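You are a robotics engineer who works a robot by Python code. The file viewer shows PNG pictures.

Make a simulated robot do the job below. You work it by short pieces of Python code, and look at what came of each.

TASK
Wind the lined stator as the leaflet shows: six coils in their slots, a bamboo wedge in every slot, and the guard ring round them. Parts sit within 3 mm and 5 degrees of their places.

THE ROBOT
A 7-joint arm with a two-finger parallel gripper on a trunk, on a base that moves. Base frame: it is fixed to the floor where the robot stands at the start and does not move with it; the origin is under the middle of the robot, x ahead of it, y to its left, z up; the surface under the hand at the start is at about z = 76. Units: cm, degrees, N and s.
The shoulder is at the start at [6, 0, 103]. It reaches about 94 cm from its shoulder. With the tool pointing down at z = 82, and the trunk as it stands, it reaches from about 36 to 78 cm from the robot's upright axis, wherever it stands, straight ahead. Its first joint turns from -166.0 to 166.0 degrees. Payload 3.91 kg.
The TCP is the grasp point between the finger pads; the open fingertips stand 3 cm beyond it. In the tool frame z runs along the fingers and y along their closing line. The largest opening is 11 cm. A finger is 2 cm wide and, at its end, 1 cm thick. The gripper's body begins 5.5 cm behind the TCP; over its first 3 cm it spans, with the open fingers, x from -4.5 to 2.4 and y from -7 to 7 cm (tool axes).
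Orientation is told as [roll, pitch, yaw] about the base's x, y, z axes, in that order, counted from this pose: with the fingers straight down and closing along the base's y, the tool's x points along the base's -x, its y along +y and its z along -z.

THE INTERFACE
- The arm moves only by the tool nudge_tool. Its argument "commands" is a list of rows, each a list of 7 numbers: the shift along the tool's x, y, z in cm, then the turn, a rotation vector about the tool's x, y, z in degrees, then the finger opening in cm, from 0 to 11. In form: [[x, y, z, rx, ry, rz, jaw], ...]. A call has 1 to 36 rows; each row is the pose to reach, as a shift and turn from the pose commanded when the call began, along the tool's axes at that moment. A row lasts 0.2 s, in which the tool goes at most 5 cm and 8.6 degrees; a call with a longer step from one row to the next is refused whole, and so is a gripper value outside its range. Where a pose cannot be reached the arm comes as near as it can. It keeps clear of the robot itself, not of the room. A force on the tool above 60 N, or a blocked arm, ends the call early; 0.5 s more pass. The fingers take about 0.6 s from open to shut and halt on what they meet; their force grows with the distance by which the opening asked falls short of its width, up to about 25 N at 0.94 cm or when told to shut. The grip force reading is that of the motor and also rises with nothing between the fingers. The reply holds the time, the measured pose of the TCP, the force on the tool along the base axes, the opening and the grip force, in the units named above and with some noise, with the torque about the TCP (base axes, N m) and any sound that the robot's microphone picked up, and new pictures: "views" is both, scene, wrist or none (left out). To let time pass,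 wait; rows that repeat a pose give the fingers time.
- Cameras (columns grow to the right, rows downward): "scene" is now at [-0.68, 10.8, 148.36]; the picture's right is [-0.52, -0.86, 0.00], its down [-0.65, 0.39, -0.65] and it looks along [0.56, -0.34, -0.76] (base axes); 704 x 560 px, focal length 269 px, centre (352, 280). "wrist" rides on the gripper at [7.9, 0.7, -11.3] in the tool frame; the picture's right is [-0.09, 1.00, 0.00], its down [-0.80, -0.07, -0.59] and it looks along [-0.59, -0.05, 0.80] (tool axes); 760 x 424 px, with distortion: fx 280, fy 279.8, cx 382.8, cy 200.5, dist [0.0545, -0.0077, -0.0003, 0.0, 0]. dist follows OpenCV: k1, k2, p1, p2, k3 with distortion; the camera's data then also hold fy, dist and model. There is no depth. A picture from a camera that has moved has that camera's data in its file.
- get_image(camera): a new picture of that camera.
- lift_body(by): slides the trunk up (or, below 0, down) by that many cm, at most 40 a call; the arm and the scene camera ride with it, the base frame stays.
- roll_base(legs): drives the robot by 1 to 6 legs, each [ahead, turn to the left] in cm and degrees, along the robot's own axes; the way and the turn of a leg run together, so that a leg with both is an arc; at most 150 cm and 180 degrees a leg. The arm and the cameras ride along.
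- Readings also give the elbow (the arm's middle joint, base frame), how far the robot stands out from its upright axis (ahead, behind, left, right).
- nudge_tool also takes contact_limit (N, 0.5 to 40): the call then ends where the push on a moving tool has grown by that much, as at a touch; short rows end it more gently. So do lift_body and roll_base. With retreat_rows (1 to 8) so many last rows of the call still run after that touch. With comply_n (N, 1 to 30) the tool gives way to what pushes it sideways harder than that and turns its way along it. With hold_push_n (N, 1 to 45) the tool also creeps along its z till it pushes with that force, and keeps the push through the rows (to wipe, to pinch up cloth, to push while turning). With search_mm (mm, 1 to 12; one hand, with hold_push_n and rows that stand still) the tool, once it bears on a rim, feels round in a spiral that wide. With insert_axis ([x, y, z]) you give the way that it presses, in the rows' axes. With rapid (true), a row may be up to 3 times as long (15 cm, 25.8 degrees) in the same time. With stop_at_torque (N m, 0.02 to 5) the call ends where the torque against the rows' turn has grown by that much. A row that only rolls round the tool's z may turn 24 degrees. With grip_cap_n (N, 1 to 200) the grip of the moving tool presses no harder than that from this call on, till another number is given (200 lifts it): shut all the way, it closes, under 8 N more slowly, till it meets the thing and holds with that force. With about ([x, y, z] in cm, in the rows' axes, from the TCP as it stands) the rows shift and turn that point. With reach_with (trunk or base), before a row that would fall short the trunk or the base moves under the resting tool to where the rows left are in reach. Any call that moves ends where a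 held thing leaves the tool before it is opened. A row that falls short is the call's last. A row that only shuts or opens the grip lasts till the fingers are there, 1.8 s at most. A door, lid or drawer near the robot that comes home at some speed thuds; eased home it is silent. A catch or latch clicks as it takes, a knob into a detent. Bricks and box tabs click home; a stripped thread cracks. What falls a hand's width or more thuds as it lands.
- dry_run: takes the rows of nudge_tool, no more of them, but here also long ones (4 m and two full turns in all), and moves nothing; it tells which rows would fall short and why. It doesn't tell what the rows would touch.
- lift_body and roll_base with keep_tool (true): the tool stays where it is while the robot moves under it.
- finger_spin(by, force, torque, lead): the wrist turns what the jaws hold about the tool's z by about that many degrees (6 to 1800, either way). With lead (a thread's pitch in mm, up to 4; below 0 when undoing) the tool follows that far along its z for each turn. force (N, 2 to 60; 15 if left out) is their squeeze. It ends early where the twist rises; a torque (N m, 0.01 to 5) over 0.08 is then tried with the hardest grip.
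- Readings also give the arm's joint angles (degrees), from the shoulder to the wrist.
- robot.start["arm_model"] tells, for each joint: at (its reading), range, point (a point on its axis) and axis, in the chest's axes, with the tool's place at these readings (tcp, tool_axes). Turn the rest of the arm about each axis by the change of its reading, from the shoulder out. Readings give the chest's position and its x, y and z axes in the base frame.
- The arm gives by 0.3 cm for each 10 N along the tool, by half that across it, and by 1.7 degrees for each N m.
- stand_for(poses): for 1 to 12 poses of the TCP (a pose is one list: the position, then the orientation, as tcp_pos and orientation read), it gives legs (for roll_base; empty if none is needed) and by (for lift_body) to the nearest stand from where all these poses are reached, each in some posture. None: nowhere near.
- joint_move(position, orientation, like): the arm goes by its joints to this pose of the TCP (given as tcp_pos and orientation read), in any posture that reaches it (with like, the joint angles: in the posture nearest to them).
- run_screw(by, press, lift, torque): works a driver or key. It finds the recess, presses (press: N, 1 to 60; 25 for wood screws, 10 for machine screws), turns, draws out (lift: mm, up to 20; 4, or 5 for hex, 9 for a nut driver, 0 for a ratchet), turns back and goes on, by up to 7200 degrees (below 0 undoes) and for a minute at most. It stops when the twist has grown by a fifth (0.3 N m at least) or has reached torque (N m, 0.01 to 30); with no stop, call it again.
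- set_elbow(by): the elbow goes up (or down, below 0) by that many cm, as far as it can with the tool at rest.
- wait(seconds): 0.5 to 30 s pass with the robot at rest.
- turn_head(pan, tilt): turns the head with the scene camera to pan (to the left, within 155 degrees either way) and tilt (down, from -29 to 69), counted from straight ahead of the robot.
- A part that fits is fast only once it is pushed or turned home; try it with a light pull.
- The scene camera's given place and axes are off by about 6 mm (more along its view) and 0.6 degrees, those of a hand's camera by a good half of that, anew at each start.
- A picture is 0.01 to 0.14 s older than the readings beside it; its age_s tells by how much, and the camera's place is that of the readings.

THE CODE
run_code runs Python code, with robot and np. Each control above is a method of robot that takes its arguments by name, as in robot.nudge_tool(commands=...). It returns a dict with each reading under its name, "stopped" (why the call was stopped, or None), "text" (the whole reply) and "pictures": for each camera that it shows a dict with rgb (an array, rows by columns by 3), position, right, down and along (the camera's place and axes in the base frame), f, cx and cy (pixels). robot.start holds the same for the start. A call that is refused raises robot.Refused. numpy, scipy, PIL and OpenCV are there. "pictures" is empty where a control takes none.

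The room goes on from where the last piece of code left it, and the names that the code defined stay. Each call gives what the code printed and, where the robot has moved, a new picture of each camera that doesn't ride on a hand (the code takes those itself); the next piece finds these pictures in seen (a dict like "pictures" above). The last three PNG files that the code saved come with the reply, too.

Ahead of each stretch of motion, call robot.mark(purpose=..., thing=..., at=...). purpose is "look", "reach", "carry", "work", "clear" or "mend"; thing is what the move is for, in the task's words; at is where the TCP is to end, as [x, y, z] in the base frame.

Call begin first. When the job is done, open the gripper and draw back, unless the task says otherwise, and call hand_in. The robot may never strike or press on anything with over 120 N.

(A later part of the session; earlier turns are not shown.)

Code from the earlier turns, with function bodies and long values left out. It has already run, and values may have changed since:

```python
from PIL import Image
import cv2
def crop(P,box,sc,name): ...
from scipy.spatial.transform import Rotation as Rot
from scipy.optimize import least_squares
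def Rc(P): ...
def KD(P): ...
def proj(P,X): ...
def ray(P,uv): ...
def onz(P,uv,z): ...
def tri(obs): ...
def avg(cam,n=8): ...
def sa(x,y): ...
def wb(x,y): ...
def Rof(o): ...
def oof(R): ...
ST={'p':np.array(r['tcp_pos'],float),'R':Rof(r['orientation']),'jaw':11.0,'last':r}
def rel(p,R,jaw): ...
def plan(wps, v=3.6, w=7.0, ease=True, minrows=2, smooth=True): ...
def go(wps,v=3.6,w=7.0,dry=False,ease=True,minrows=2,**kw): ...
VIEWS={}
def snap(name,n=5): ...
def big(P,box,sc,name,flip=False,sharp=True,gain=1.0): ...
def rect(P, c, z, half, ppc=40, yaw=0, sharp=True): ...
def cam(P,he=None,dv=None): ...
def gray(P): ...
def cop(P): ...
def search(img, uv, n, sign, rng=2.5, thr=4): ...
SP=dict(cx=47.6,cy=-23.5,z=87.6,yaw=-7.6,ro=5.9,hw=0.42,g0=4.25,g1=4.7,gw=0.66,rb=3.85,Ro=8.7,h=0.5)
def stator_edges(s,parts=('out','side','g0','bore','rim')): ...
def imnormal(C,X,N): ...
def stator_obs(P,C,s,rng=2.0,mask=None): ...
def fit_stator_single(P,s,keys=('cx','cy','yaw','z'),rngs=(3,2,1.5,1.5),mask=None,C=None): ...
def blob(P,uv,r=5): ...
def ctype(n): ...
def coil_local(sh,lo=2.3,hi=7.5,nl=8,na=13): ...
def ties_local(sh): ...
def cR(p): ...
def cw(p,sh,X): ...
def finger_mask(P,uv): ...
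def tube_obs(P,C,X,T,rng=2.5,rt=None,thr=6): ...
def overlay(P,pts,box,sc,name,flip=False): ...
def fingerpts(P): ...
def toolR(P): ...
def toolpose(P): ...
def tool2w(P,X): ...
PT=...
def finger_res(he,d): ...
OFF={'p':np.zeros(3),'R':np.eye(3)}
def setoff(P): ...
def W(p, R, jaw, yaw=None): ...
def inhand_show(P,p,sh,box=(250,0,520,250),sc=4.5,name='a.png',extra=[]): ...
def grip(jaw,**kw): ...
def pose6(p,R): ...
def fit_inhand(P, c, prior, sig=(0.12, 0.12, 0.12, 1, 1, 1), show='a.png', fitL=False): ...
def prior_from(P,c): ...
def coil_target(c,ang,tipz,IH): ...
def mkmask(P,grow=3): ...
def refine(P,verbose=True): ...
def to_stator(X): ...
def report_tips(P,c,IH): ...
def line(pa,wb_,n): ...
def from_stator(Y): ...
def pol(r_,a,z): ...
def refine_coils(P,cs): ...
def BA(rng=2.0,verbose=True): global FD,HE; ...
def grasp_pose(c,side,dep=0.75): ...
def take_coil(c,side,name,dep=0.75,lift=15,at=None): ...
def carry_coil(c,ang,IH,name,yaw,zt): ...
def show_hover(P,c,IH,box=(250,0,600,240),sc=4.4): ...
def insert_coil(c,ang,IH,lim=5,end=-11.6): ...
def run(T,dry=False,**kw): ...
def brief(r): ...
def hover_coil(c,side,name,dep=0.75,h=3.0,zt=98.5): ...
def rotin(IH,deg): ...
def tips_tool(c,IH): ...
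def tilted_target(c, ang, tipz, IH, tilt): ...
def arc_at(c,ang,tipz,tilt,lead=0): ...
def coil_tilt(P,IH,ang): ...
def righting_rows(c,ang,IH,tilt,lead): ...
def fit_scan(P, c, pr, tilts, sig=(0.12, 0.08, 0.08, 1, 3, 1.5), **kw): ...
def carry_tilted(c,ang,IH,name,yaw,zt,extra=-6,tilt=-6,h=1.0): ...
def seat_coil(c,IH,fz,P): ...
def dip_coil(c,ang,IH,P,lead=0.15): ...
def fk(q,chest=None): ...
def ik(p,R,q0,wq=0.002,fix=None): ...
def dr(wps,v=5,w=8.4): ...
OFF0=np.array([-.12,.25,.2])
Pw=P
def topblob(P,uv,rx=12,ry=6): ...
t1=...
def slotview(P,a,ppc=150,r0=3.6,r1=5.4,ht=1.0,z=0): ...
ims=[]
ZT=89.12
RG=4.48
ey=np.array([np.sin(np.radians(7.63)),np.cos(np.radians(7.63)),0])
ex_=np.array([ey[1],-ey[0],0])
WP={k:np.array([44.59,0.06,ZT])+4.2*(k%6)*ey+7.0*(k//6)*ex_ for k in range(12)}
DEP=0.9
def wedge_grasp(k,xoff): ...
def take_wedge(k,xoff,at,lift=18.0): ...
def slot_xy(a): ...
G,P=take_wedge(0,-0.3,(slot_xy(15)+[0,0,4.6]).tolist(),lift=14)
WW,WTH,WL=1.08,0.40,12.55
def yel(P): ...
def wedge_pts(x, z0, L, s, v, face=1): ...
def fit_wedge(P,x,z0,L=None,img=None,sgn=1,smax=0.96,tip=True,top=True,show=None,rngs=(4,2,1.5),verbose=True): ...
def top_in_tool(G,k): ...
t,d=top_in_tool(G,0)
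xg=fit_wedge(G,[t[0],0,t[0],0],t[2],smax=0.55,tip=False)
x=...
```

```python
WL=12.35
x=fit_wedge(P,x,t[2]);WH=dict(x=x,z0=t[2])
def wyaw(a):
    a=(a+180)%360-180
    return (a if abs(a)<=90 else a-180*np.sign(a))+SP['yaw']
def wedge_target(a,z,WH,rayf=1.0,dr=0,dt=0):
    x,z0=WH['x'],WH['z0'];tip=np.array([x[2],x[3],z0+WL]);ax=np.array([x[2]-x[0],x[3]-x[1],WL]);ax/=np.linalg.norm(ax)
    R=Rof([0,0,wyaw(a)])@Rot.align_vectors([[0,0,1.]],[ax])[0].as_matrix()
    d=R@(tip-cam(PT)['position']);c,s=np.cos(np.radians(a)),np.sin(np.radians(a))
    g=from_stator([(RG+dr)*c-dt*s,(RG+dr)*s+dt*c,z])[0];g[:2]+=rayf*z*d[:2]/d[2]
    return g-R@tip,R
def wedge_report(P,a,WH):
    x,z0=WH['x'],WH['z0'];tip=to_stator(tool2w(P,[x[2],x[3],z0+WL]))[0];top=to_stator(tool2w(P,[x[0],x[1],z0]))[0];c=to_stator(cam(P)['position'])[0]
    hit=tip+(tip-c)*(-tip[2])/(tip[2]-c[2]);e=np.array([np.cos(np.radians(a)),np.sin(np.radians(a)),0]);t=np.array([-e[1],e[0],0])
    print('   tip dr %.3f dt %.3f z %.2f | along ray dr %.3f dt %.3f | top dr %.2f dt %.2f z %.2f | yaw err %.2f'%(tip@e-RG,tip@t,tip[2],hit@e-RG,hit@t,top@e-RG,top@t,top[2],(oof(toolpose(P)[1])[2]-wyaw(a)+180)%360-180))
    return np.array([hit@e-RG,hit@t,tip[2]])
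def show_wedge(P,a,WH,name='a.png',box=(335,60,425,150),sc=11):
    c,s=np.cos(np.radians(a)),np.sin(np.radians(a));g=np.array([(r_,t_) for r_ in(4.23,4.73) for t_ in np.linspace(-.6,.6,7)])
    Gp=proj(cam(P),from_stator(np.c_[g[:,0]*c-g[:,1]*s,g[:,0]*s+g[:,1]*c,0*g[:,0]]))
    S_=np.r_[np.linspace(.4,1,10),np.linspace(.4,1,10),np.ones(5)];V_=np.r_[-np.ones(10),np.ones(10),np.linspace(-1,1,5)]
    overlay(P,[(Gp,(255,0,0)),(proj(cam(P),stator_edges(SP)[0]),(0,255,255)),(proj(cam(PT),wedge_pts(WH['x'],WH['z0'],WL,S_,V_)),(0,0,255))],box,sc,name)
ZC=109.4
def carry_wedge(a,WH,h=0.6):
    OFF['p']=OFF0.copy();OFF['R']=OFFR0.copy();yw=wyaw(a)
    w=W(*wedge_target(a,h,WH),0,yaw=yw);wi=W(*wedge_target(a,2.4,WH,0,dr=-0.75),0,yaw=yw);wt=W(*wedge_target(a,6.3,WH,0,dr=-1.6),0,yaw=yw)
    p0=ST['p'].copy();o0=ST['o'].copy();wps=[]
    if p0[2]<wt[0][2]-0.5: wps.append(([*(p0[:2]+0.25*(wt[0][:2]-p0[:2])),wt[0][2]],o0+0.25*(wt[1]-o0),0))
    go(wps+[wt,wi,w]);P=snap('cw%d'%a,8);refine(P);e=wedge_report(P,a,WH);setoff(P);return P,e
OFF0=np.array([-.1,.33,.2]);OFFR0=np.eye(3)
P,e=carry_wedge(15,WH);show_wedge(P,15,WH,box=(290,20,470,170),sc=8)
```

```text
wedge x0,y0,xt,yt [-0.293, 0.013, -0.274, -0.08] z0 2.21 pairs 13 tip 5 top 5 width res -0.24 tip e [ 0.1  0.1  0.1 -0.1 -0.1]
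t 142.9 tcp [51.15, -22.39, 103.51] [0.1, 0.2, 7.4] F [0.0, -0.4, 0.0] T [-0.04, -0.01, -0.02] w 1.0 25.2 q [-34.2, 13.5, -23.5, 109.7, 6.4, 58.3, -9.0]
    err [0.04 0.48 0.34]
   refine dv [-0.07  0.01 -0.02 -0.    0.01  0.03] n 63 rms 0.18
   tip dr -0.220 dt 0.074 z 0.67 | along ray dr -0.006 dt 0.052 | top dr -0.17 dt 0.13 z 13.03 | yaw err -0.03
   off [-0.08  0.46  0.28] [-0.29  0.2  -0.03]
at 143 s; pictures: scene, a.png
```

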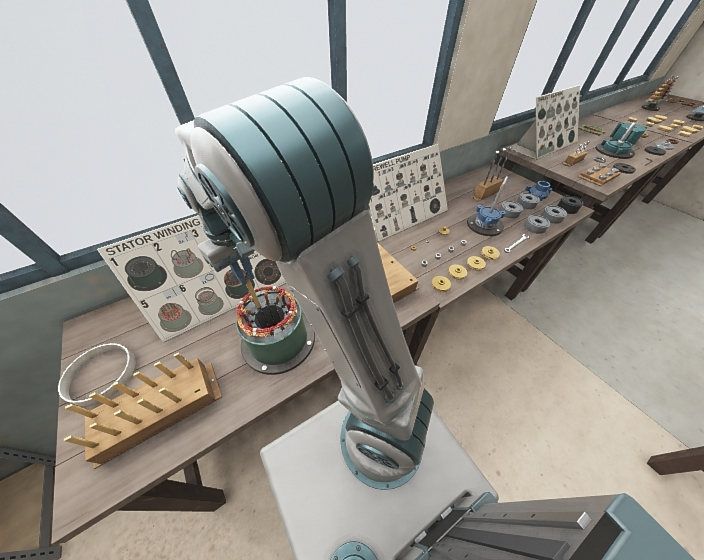

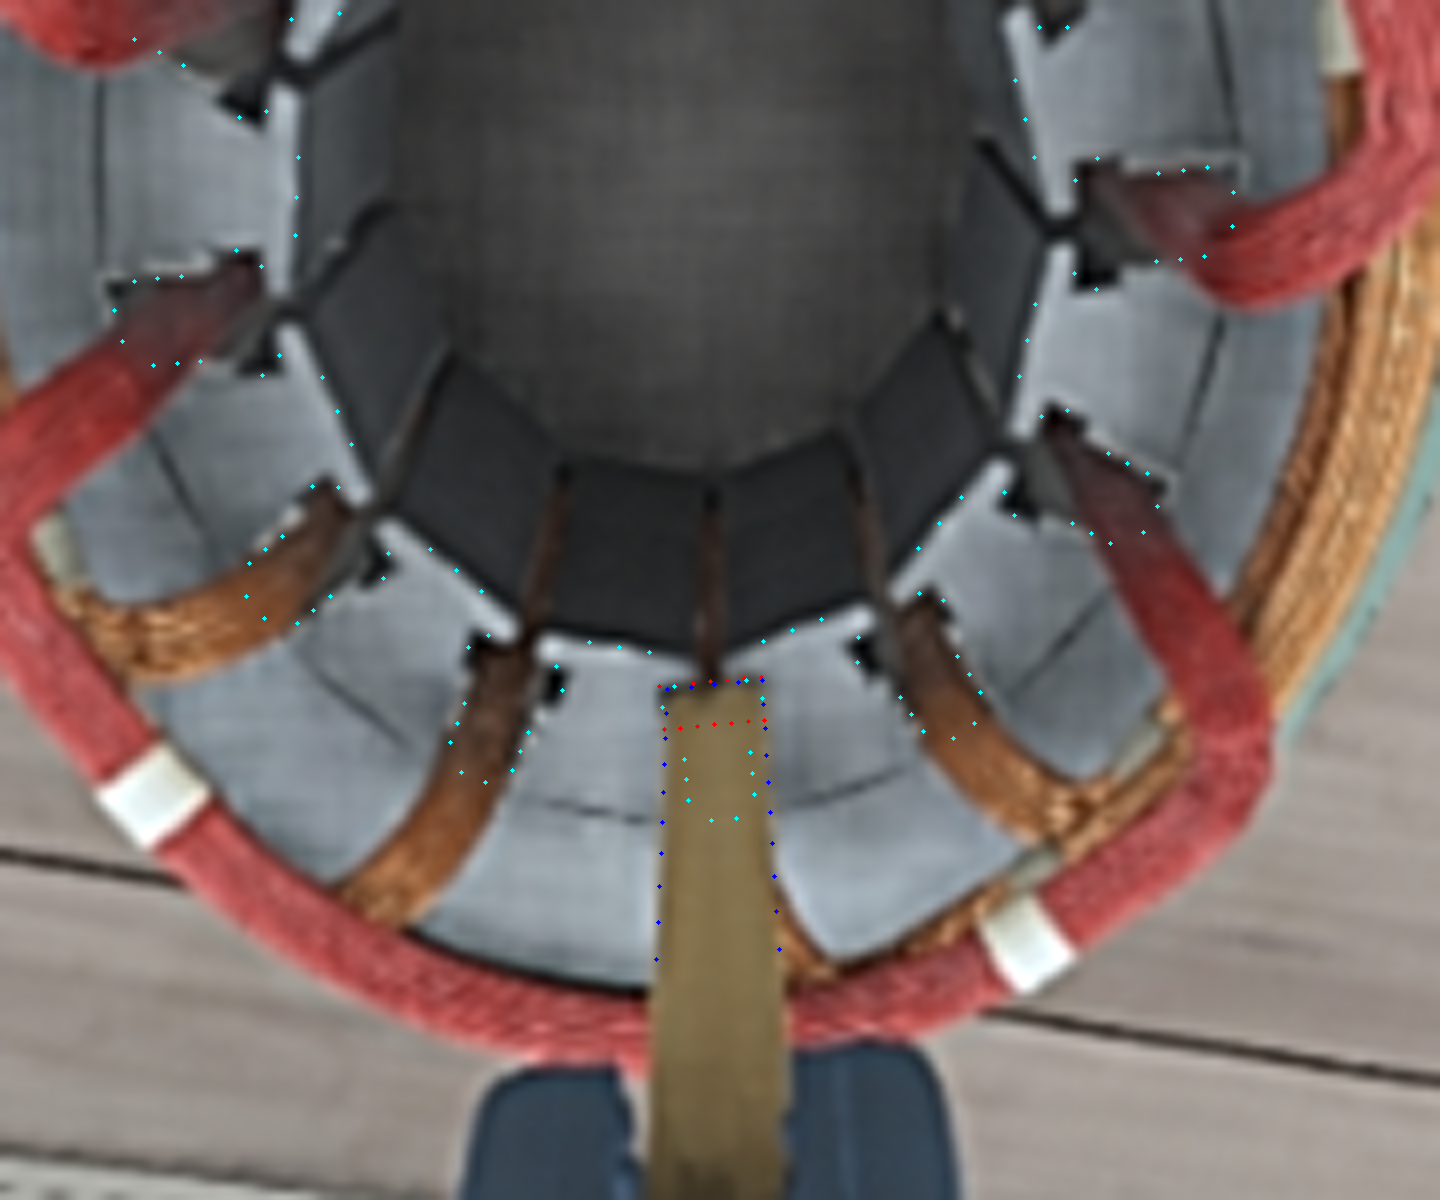

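```python
def tip_rows(P,a,WH,pts):
    # pts: (z, rayfactor, dr, dt); pure translations from the present command
    x,z0=WH['x'],WH['z0'];tip=tool2w(P,[x[2],x[3],z0+WL])[0];d=tip-cam(P)['position'];c,s=np.cos(np.radians(a)),np.sin(np.radians(a));out=[]
    for z,rf,dr,dt in pts:
        g=from_stator([(RG+dr)*c-dt*s,(RG+dr)*s+dt*c,z])[0];g[:2]+=rf*z*d[:2]/d[2];out.append(np.r_[P['cmd'][0]+g-tip,ST['o'],0])
    return np.array(out)
ENTRY=[(.4,1,0,0),(.2,1,0,0),(0.05,1,0,0),(-.1,.6,0,0),(-.3,0,0,0),(-.6,0,0,0),(-1.0,0,0,0),(-1.5,0,0,0)]
r=run(tip_rows(P,15,WH,ENTRY),contact_limit=2.5)
P=snap('e',6);refine(P);wedge_report(P,15,WH);show_wedge(P,15,WH)
```

```text
t 145.0 tcp [51.25, -22.57, 101.31] [0.2, 0.1, 7.3] F [-0.3, 0.1, -0.9] T [0.01, 0.02, 0.01] w 1.0 24.6 q [-35.3, 15.5, -25.3, 111.3, 8.2, 55.0, -10.8]
    err [-0.09  0.34  0.32]
   refine dv [-0.02  0.07  0.05  0.01  0.01  0.01] n 59 rms 0.25
   tip dr -0.064 dt -0.099 z -1.56 | along ray dr -0.557 dt -0.047 | top dr -0.01 dt -0.03 z 10.79 | yaw err -0.03
at 145 s; pictures: scene, a.png
```

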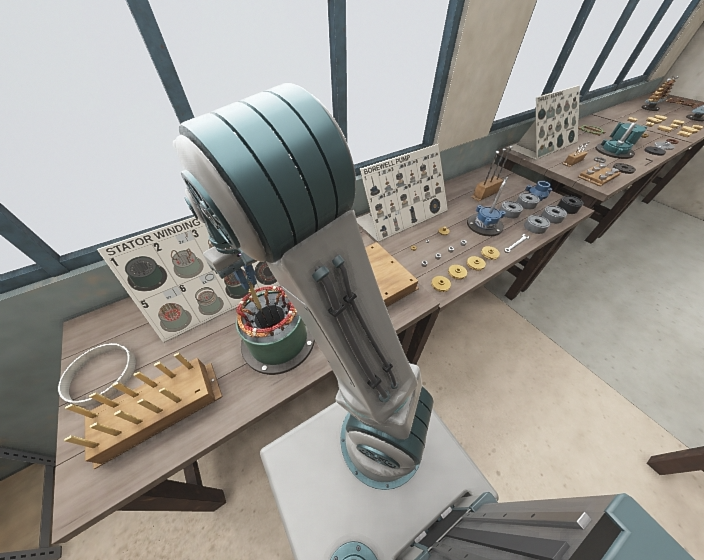

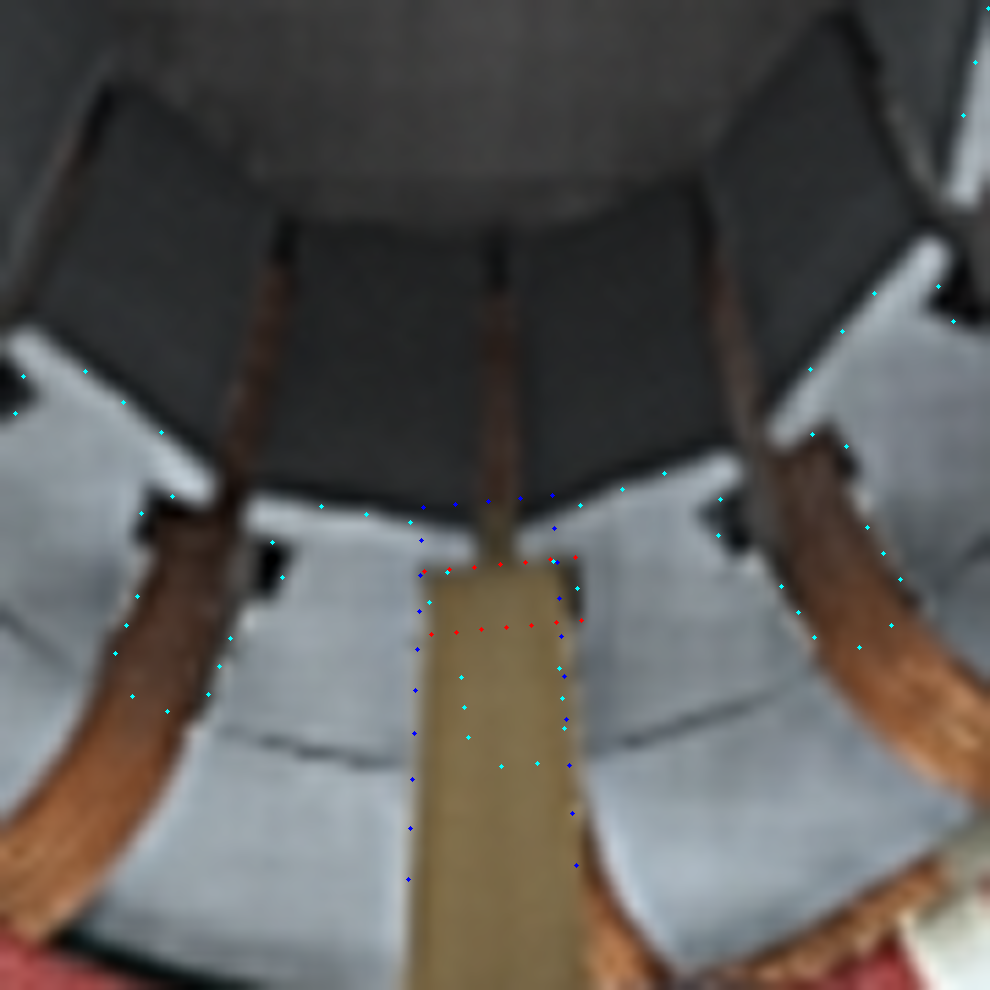

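```python
def slide_rows(P,a,WH,zend,step=0.5):
    x,z0=WH['x'],WH['z0'];top=tool2w(P,[x[0],x[1],z0])[0];z1=top[2]-SP['z']-WL
    g=slot_xy(a);n=int(np.ceil((z1-zend)/step));out=[]
    for i in range(1,n+1):
        z=z1+(zend-z1)*i/n;d=np.r_[(g-top)[:2]*min(1,i/5)*0.7,z-z1];out.append(np.r_[P['cmd'][0]+d,ST['o'],0])
    return np.array(out)
r=run(slide_rows(P,15,WH,-11.45),contact_limit=7)
P=snap('s',6);refine(P);wedge_report(P,15,WH);big(P,(230,30,530,250),5,'a.png');
```

```text
t 149.7 tcp [51.41, -22.55, 91.98] [0.1, 0.1, 7.5] F [-0.8, 0.6, -0.2] T [0.03, -0.02, -0.03] w 1.0 24.4 q [-31.7, 24.3, -21.6, 116.8, 13.4, 41.3, -15.3]
    ["stopped in row 20: the force on the tool changed by as much as was asked; the commanded pose now lies on the row's line, as far along as the tool got"]
   refine dv [ 0.04 -0.04 -0.08 -0.   -0.01  0.  ] n 49 rms 0.43
   tip dr 0.022 dt -0.071 z -10.86 | along ray dr -3.411 dt 0.278 | top dr 0.08 dt -0.02 z 1.49 | yaw err -0.02
at 150 s; pictures: scene, a.png
```

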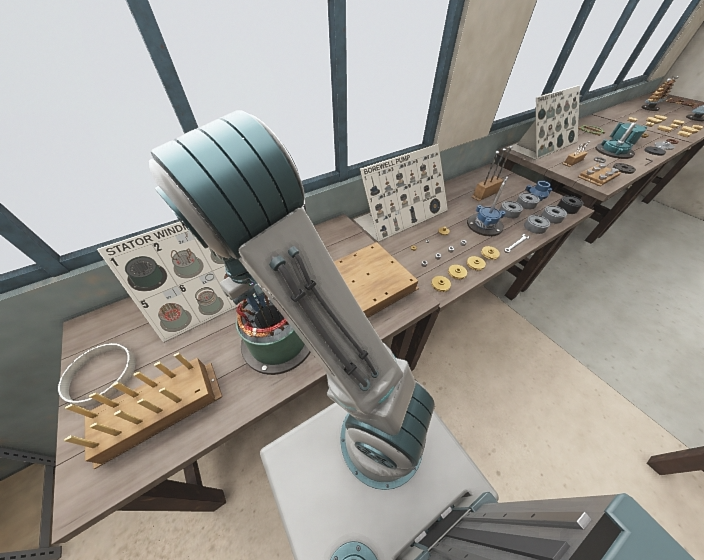

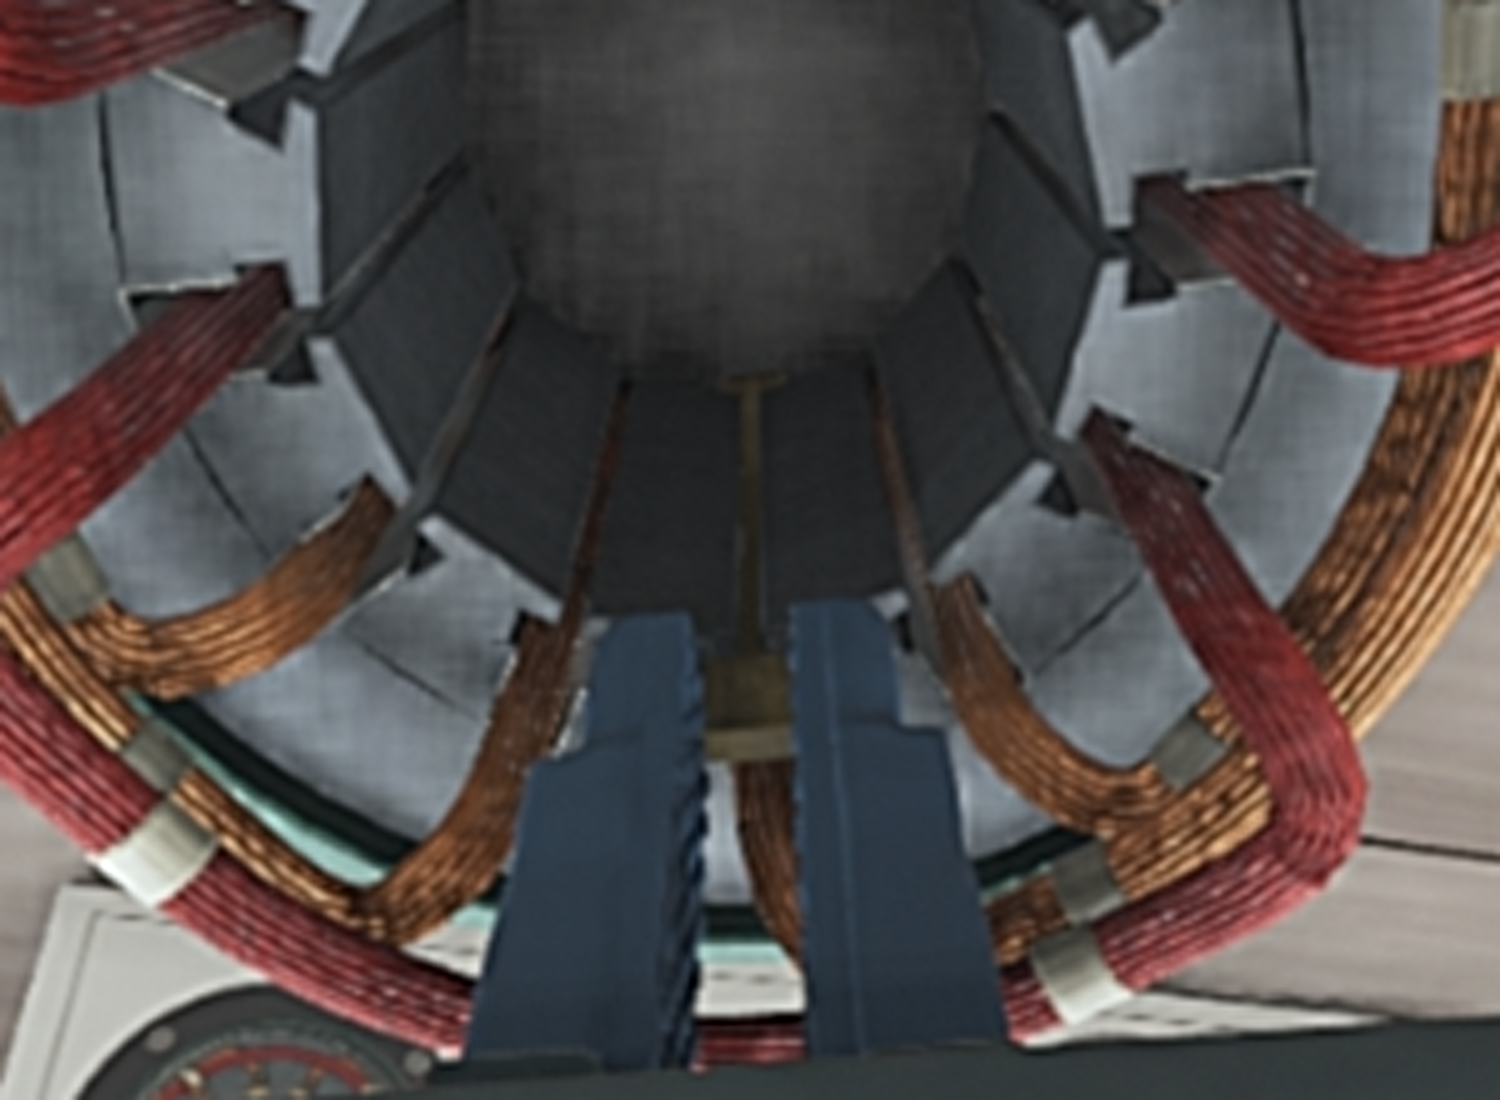

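```python
done=[15];LOG=[]
def xoff_for(a): return -0.3 if abs((a+180)%360-180)<=90 else 0.3
OFFK=np.array([-.05,.38,.28])
def fetch_wedge(k,a):
    robot.mark(purpose='clear',thing='bamboo wedge %d'%k,at=(ST['p']+[0,0,5.5]).tolist())
    grip(1.55)
    Rl=snap('r%d'%k,4)
    OFF['p']=OFFK.copy();OFF['R']=np.eye(3);gp,gR=wedge_grasp(k,xoff_for(a));robot.mark(purpose='reach',thing='bamboo wedge %d'%(k+1),at=gp.tolist())
    p0=ST['p'].copy();o0=ST['o'].copy();w=W(gp,gR,2.1,yaw=-7)
    T=plan([([p0[0],p0[1],98.3],o0,1.55),([w[0][0],w[0][1],97.3],w[1],2.1),(w[0]+[0,0,1.8],w[1],2.1)],ease=True)
    T=T[:-1];T=np.r_[T,line((T[-1][:3],T[-1][3:6],2.1),w,3),[np.r_[w[0],w[1],0]]]
    run(T);G=snap('g%d'%k,4);t,d=top_in_tool(G,k);print('   top in tool',t);setoff(G)
    OFFK[:]=0.5*OFFK+0.5*OFF['p']
    if not 0.9<ST['last']['width']<1.15: print('BAD GRIP');big(G,(280,50,480,220),6,'a.png');return None
    robot.mark(purpose='carry',thing='bamboo wedge %d'%(k+1),at=(slot_xy(a)+[0,0,3.7]).tolist())
    go([(ST['p']+[0,0,14],ST['o'],0)],v=3.4)
    Pl=snap('lw%d'%k,10);x=fit_wedge(Pl,[t[0],0,t[0],0],t[2],show='b.png')
    return dict(x=x,z0=t[2])
OFF0=np.array([-.08,.44,.28]);OFFR0=Rot.from_rotvec([-.15,.1,0],degrees=True).as_matrix()
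WH=fetch_wedge(1,75)
P,e=carry_wedge(75,WH);show_wedge(P,75,WH,box=(290,20,470,170),sc=7)
```

```text
t 150.5 tcp [51.46, -22.57, 91.98] [0.1, 0.1, 7.5] F [0.4, 0.3, 0.7] T [0.03, 0.04, -0.02] w 1.51 0.0 q [-31.6, 24.4, -21.6, 116.8, 13.5, 41.3, -15.3]
    ['mean force: [-0.21, 0.38, 0.28]']
    err [0.11 0.32 0.32]
t 154.4 tcp [45.08, 4.1, 91.14] [-0.1, 0.4, -7.6] F [-0.5, -0.2, 0.6] T [0.01, 0.01, 0.03] w 1.02 25.5 q [-60.9, 29.2, -15.9, 108.9, 11.5, 43.7, 36.5]
    err [0.18 0.22 0.2 ]
   top in tool [-0.25  0.01  2.07]
   off [0.01 0.36 0.25] [-0.02  0.3   0.02]
t 156.2 tcp [44.67, 4.24, 105.22] [-0.2, 0.4, -7.6] F [0.4, -0.4, -0.8] T [0.02, -0.01, 0.01] w 1.02 25.4 q [-62.6, 18.0, -17.4, 99.9, 6.1, 63.4, 41.2]
    err [-0.23  0.36  0.28]
   wedge x0,y0,xt,yt [-0.349, 0.008, -0.481, 0.022] z0 2.07 pairs 11 tip 5 top 5 width res -0.18 tip e [ 0.1  0.   0.  -0.   0. ]
t 159.7 tcp [48.52, -19.6, 103.3] [-0.2, 0.9, 67.4] F [0.6, 0.1, -0.4] T [0.0, 0.02, 0.01] w 1.02 25.1 q [-39.3, 10.5, -23.1, 113.9, 3.8, 56.8, -62.4]
    err [-0.13  0.22  0.35]
   refine dv [-0.06 -0.01  0.04 -0.    0.01 -0.01] n 57 rms 0.18
   tip dr -0.381 dt 0.067 z 0.61 | along ray dr -0.190 dt 0.045 | top dr -0.32 dt 0.11 z 12.96 | yaw err -0.02
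   off [-0.21  0.37  0.29] [-0.49  0.04 -0.02]
at 160 s; pictures: scene, b.png, a.png
```

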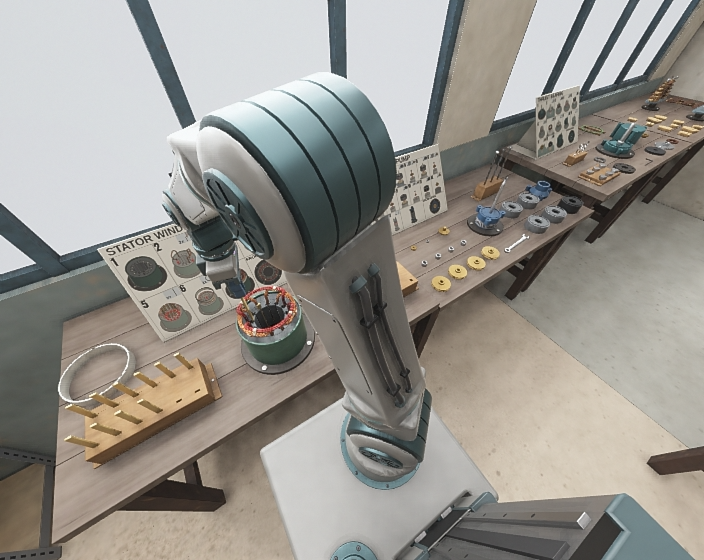

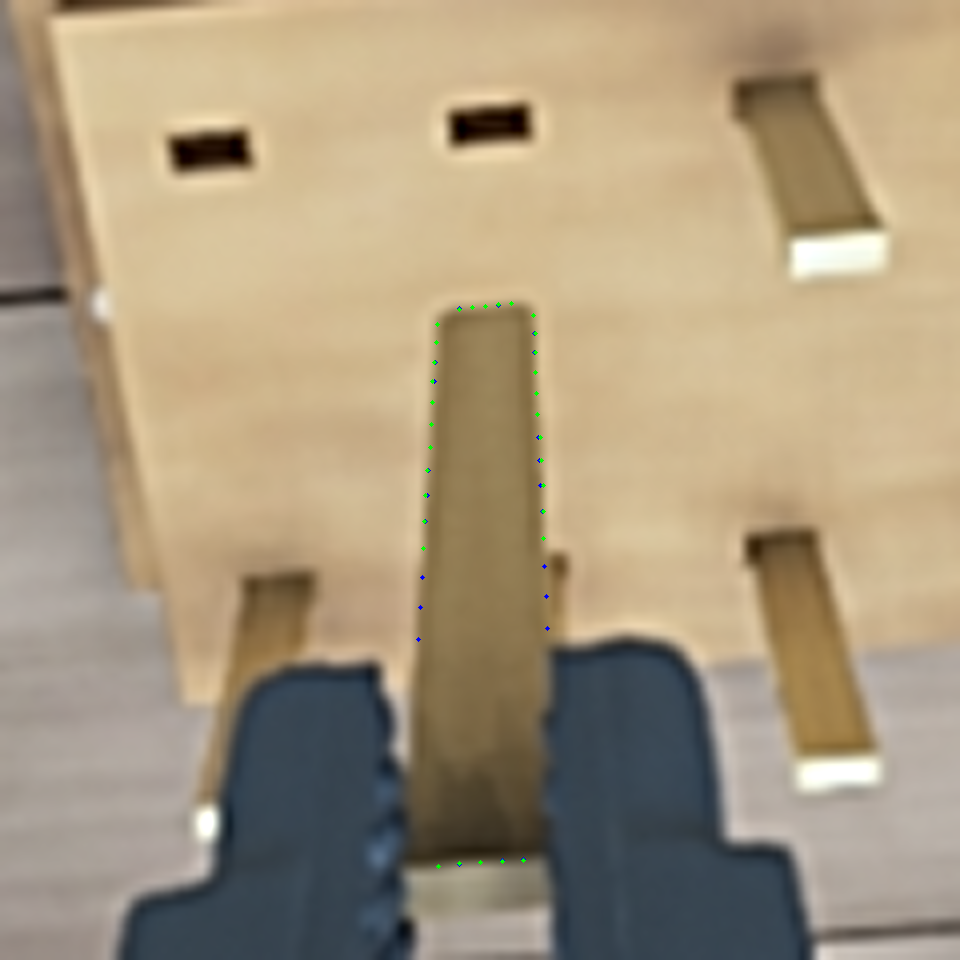

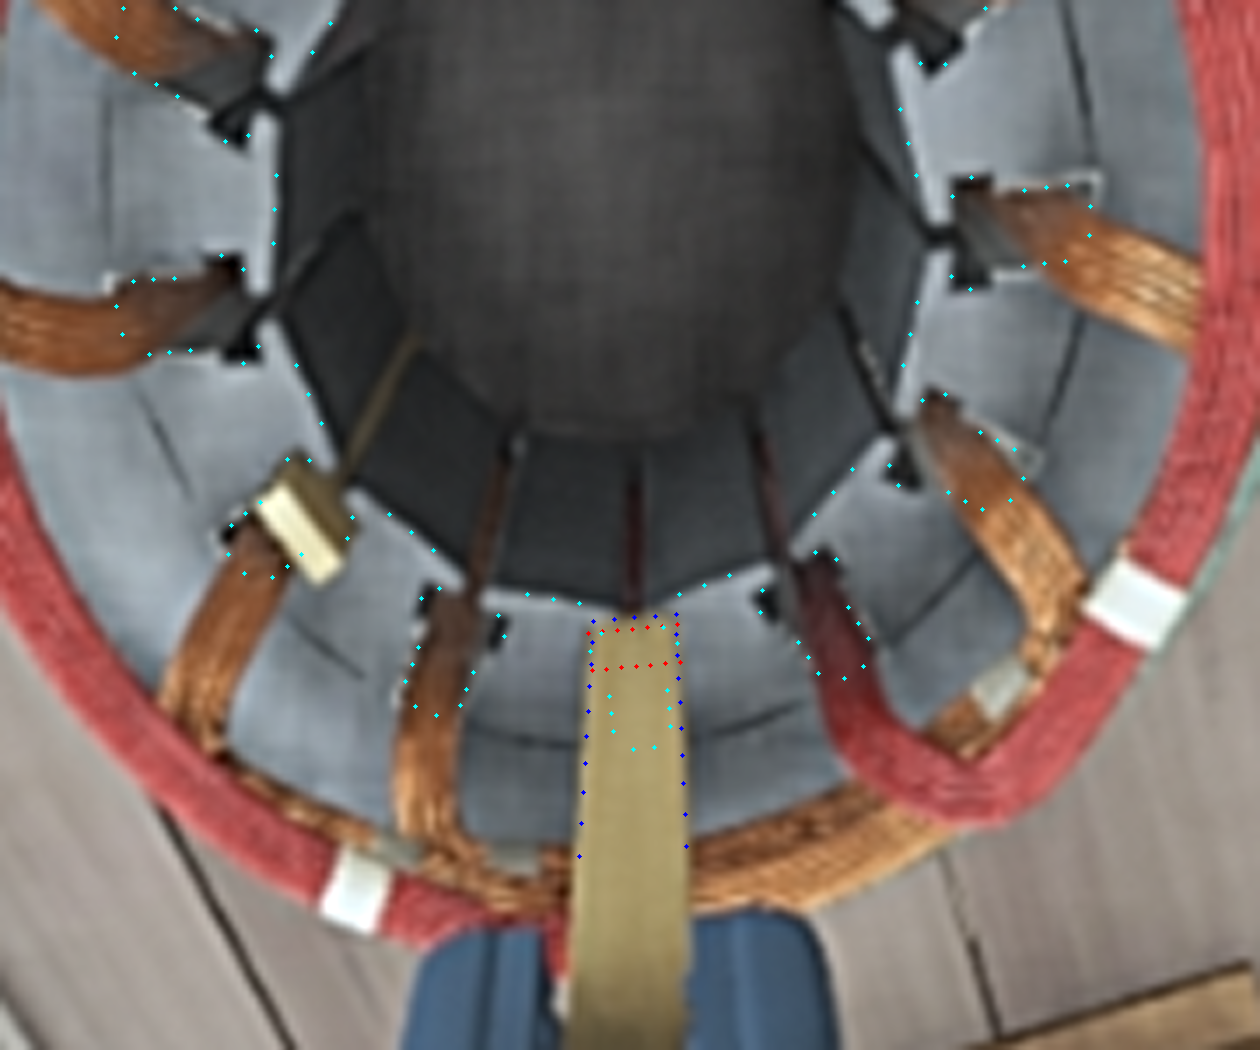

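```python
def feed_rows(P,a,WH,zend,entry=None):
    E=tip_rows(P,a,WH,ENTRY if entry is None else entry);x,z0=WH['x'],WH['z0']
    tip=tool2w(P,[x[2],x[3],z0+WL])[0];top=tool2w(P,[x[0],x[1],z0])[0];lean=(top-tip)[:2]
    n=int(np.ceil((-1.5-zend)/0.5));out=[]
    for i in range(1,n+1):
        z=-1.5+(zend+1.5)*i/n;q=E[-1].copy();q[2]+=z+1.5;q[:2]-=lean*min(1,i/10);out.append(q)
    return np.r_[E,out]
def feed_wedge(P,a,WH,zend,lim=4):
    r=run(feed_rows(P,a,WH,zend),contact_limit=lim)
    Q=snap('s%d'%a,5);refine(Q);e=wedge_report(Q,a,WH)
    if e[2]>-3: show_wedge(Q,a,WH)
    else: big(Q,(230,30,530,250),4,'a.png')
    return Q,e
P,e=feed_wedge(P,75,WH,-11.4)
```

```text
t 165.4 tcp [48.87, -19.27, 93.1] [0.2, 0.3, 67.4] F [-1.6, 0.9, 0.4] T [0.06, 0.1, 0.02] w 1.03 24.6 q [-35.1, 20.3, -19.4, 120.3, 9.6, 41.2, -67.3]
    ["stopped in row 26: the force on the tool changed by as much as was asked; the commanded pose now lies on the row's line, as far along as the tool got"]
   refine dv [ 0.08 -0.06 -0.04  0.   -0.   -0.02] n 50 rms 0.39
   tip dr 0.038 dt -0.010 z -9.55 | along ray dr -3.028 dt 0.263 | top dr -0.00 dt -0.06 z 2.80 | yaw err 0.02
at 165 s; pictures: scene, a.png
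```

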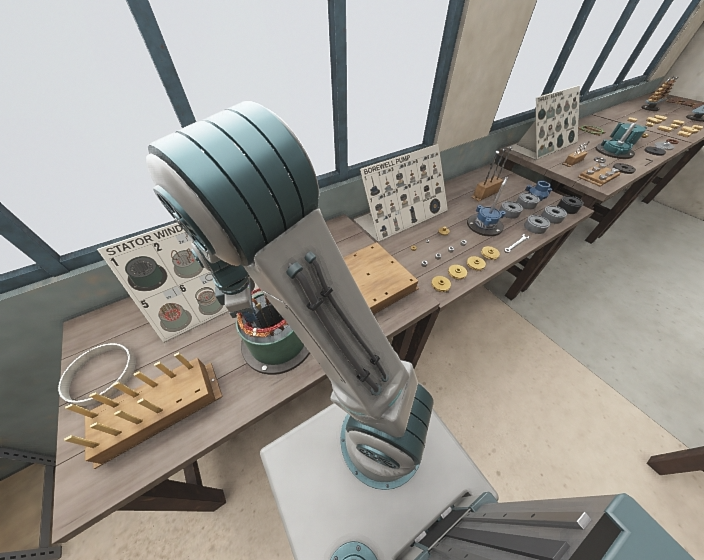

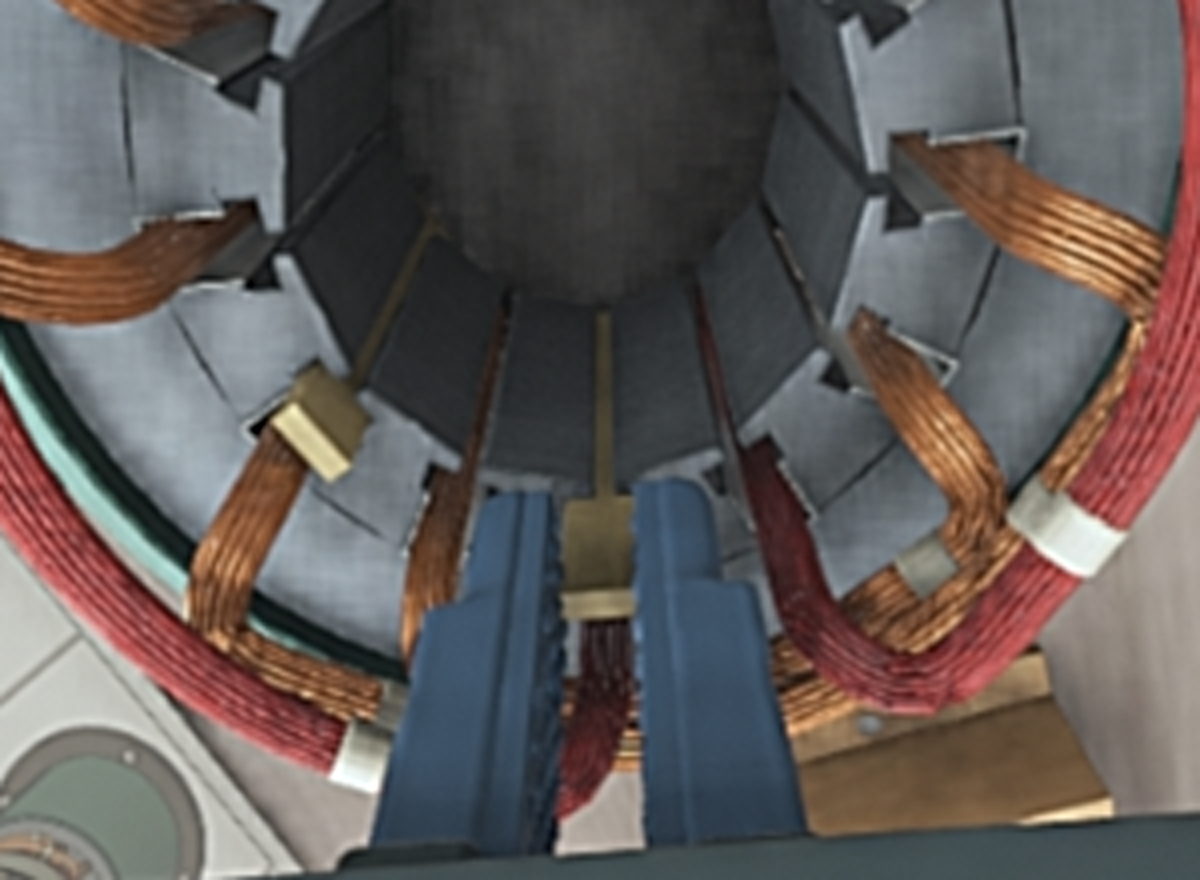

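```python
r=run(slide_rows(P,75,WH,-11.3,step=0.35),contact_limit=8)
P=snap('s75b',5);refine(P);e=wedge_report(P,75,WH);big(P,(230,30,530,250),4,'a.png');
```

```text
t 167.1 tcp [48.86, -19.19, 91.87] [-0.2, 0.5, 67.4] F [-1.3, -0.7, 0.6] T [0.01, 0.04, 0.03] w 1.02 25.2 q [-34.7, 21.7, -18.7, 121.0, 10.1, 39.0, -67.6]
    ["stopped in row 5: the force on the tool changed by as much as was asked; the commanded pose now lies on the row's line, as far along as the tool got"]
   refine dv [-0.01 -0.04 -0.04  0.01 -0.   -0.02] n 41 rms 0.41
   tip dr 0.096 dt -0.045 z -10.89 | along ray dr -3.385 dt 0.329 | top dr 0.07 dt -0.03 z 1.46 | yaw err -0.05
at 167 s; pictures: scene, a.png
```

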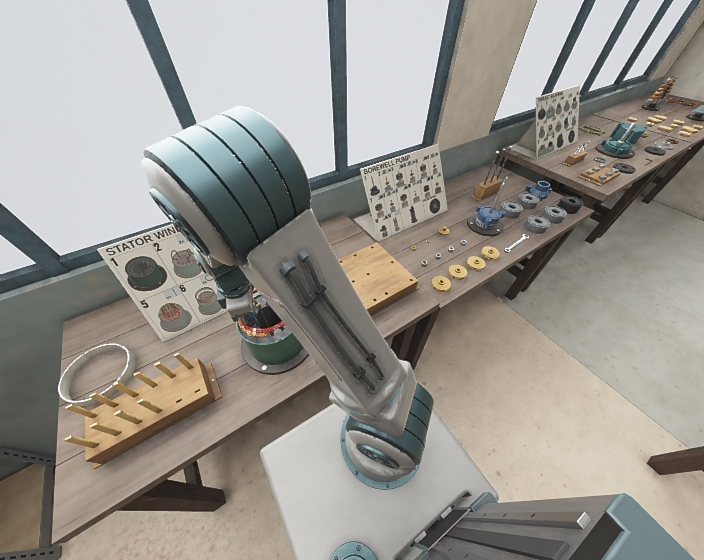

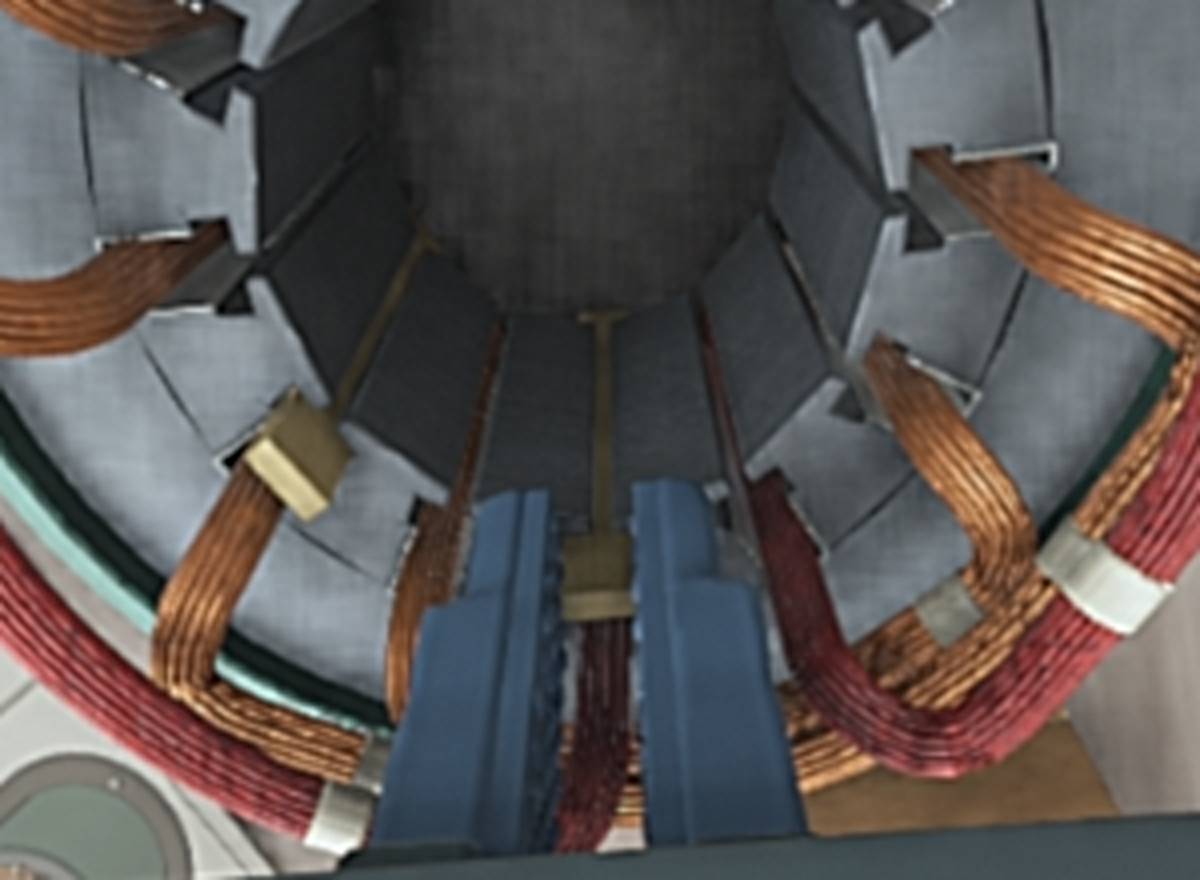

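```python
done.append(75);OFF0=np.array([-.14,.40,.28]);OFFR0=Rot.from_rotvec([-.3,.1,0],degrees=True).as_matrix()
WH=fetch_wedge(2,135)
P,e=carry_wedge(135,WH);show_wedge(P,135,WH,box=(280,50,490,240),sc=6)
```

```text
t 167.7 tcp [48.87, -19.18, 91.86] [-0.2, 0.5, 67.4] F [0.1, -0.8, -0.1] T [-0.03, -0.02, -0.02] w 1.5 0.1 q [-34.7, 21.7, -18.7, 120.9, 10.1, 39.0, -67.6]
    ['mean force: [0.1, 0.06, 0.48]']
    err [0.03 0.37 0.29]
t 172.1 tcp [46.01, 8.31, 91.05] [-0.3, 0.1, -7.5] F [-0.3, 0.2, -0.6] T [-0.01, 0.02, 0.01] w 1.06 24.5 q [-69.2, 34.7, -24.1, 101.7, 18.0, 47.8, 34.5]
    err [-0.01  0.34  0.09]
   top in tool [0.2  0.05 1.91]
   off [-0.13  0.35  0.07] [-0.34  0.02  0.17]
t 173.9 tcp [46.06, 8.35, 105.09] [-0.4, -0.1, -7.5] F [0.1, -0.8, 0.6] T [0.0, 0.01, -0.02] w 1.06 24.8 q [-71.1, 24.3, -26.6, 92.5, 11.4, 66.2, 39.9]
    err [0.04 0.38 0.13]
   wedge x0,y0,xt,yt [0.186, -0.018, 0.269, 0.097] z0 1.91 pairs 13 tip 5 top 5 width res -0.25 tip e [ 0.2  0.  -0.1 -0.1  0.1]
t 177.0 tcp [44.41, -19.65, 103.07] [-0.6, 0.0, -52.3] F [-0.8, -0.2, -0.1] T [0.02, 0.02, 0.0] w 1.06 25.3 q [-58.7, 5.8, -41.8, 121.2, 4.3, 55.1, 57.2]
    err [-0.1   0.18  0.28]
   refine dv [ 0.01  0.01 -0.01  0.    0.    0.03] n 35 rms 0.17
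   tip dr 0.146 dt 0.241 z 0.58 | along ray dr -0.029 dt 0.263 | top dr 0.08 dt 0.23 z 12.93 | yaw err 0.33
   off [-0.27  0.15  0.26] [-0.08  0.33  0.33]
at 177 s; pictures: scene, b.png, a.png
```

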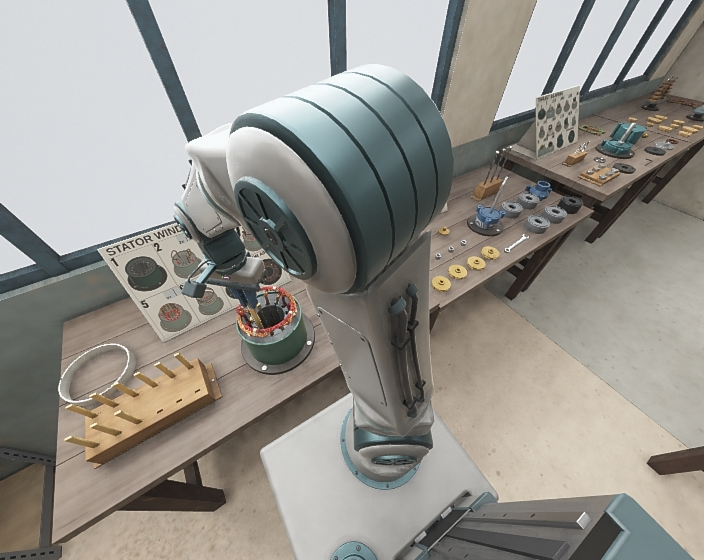

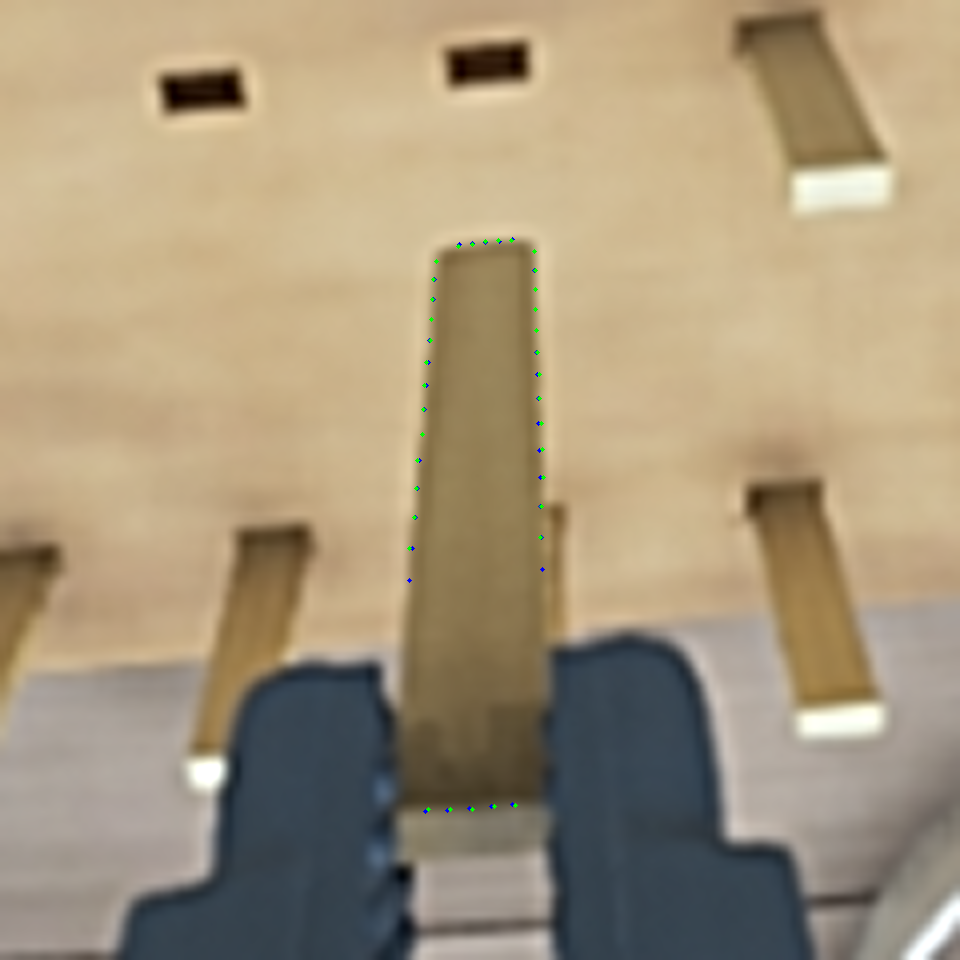

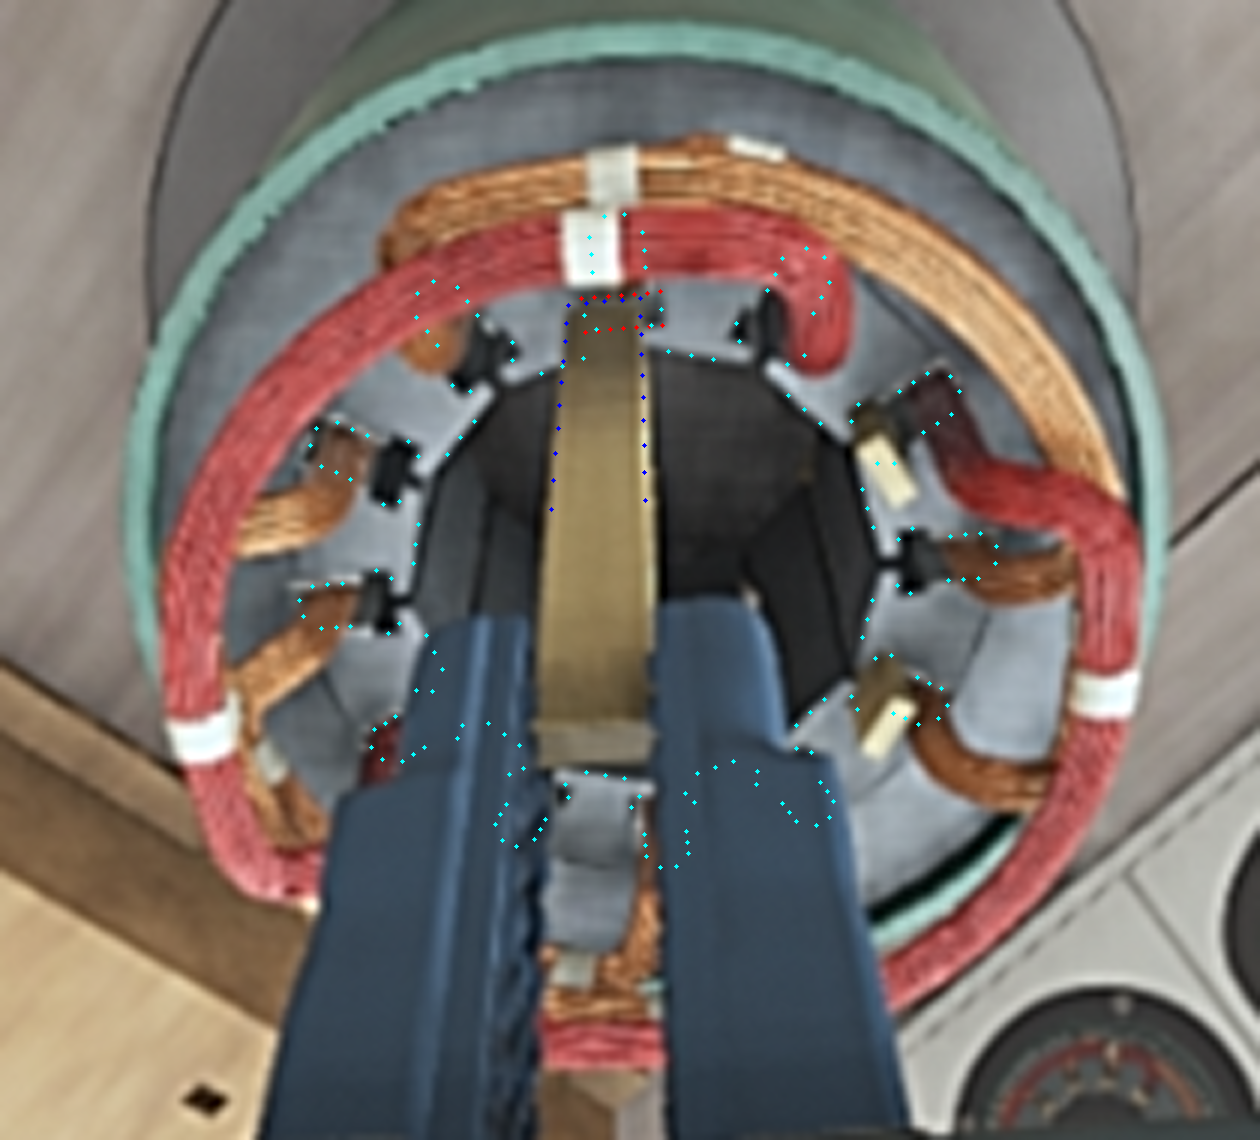

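```python
P,e=feed_wedge(P,135,WH,-11.25,lim=6)
```

```text
t 180.9 tcp [44.81, -19.49, 97.38] [-0.7, 0.0, -52.3] F [-1.2, -0.7, -1.1] T [-0.07, 0.08, 0.01] w 1.05 25.4 q [-58.2, 13.2, -43.2, 124.9, 11.8, 46.7, 50.2]
    ["stopped in row 17: the force on the tool changed by as much as was asked; the commanded pose now lies on the row's line, as far along as the tool got"]
   refine dv [ 0.1  -0.01 -0.05  0.    0.    0.06] n 31 rms 0.27
   tip dr 0.049 dt -0.081 z -4.93 | along ray dr 1.540 dt -0.282 | top dr -0.03 dt -0.14 z 7.42 | yaw err 0.38
at 181 s; pictures: scene, a.png
```

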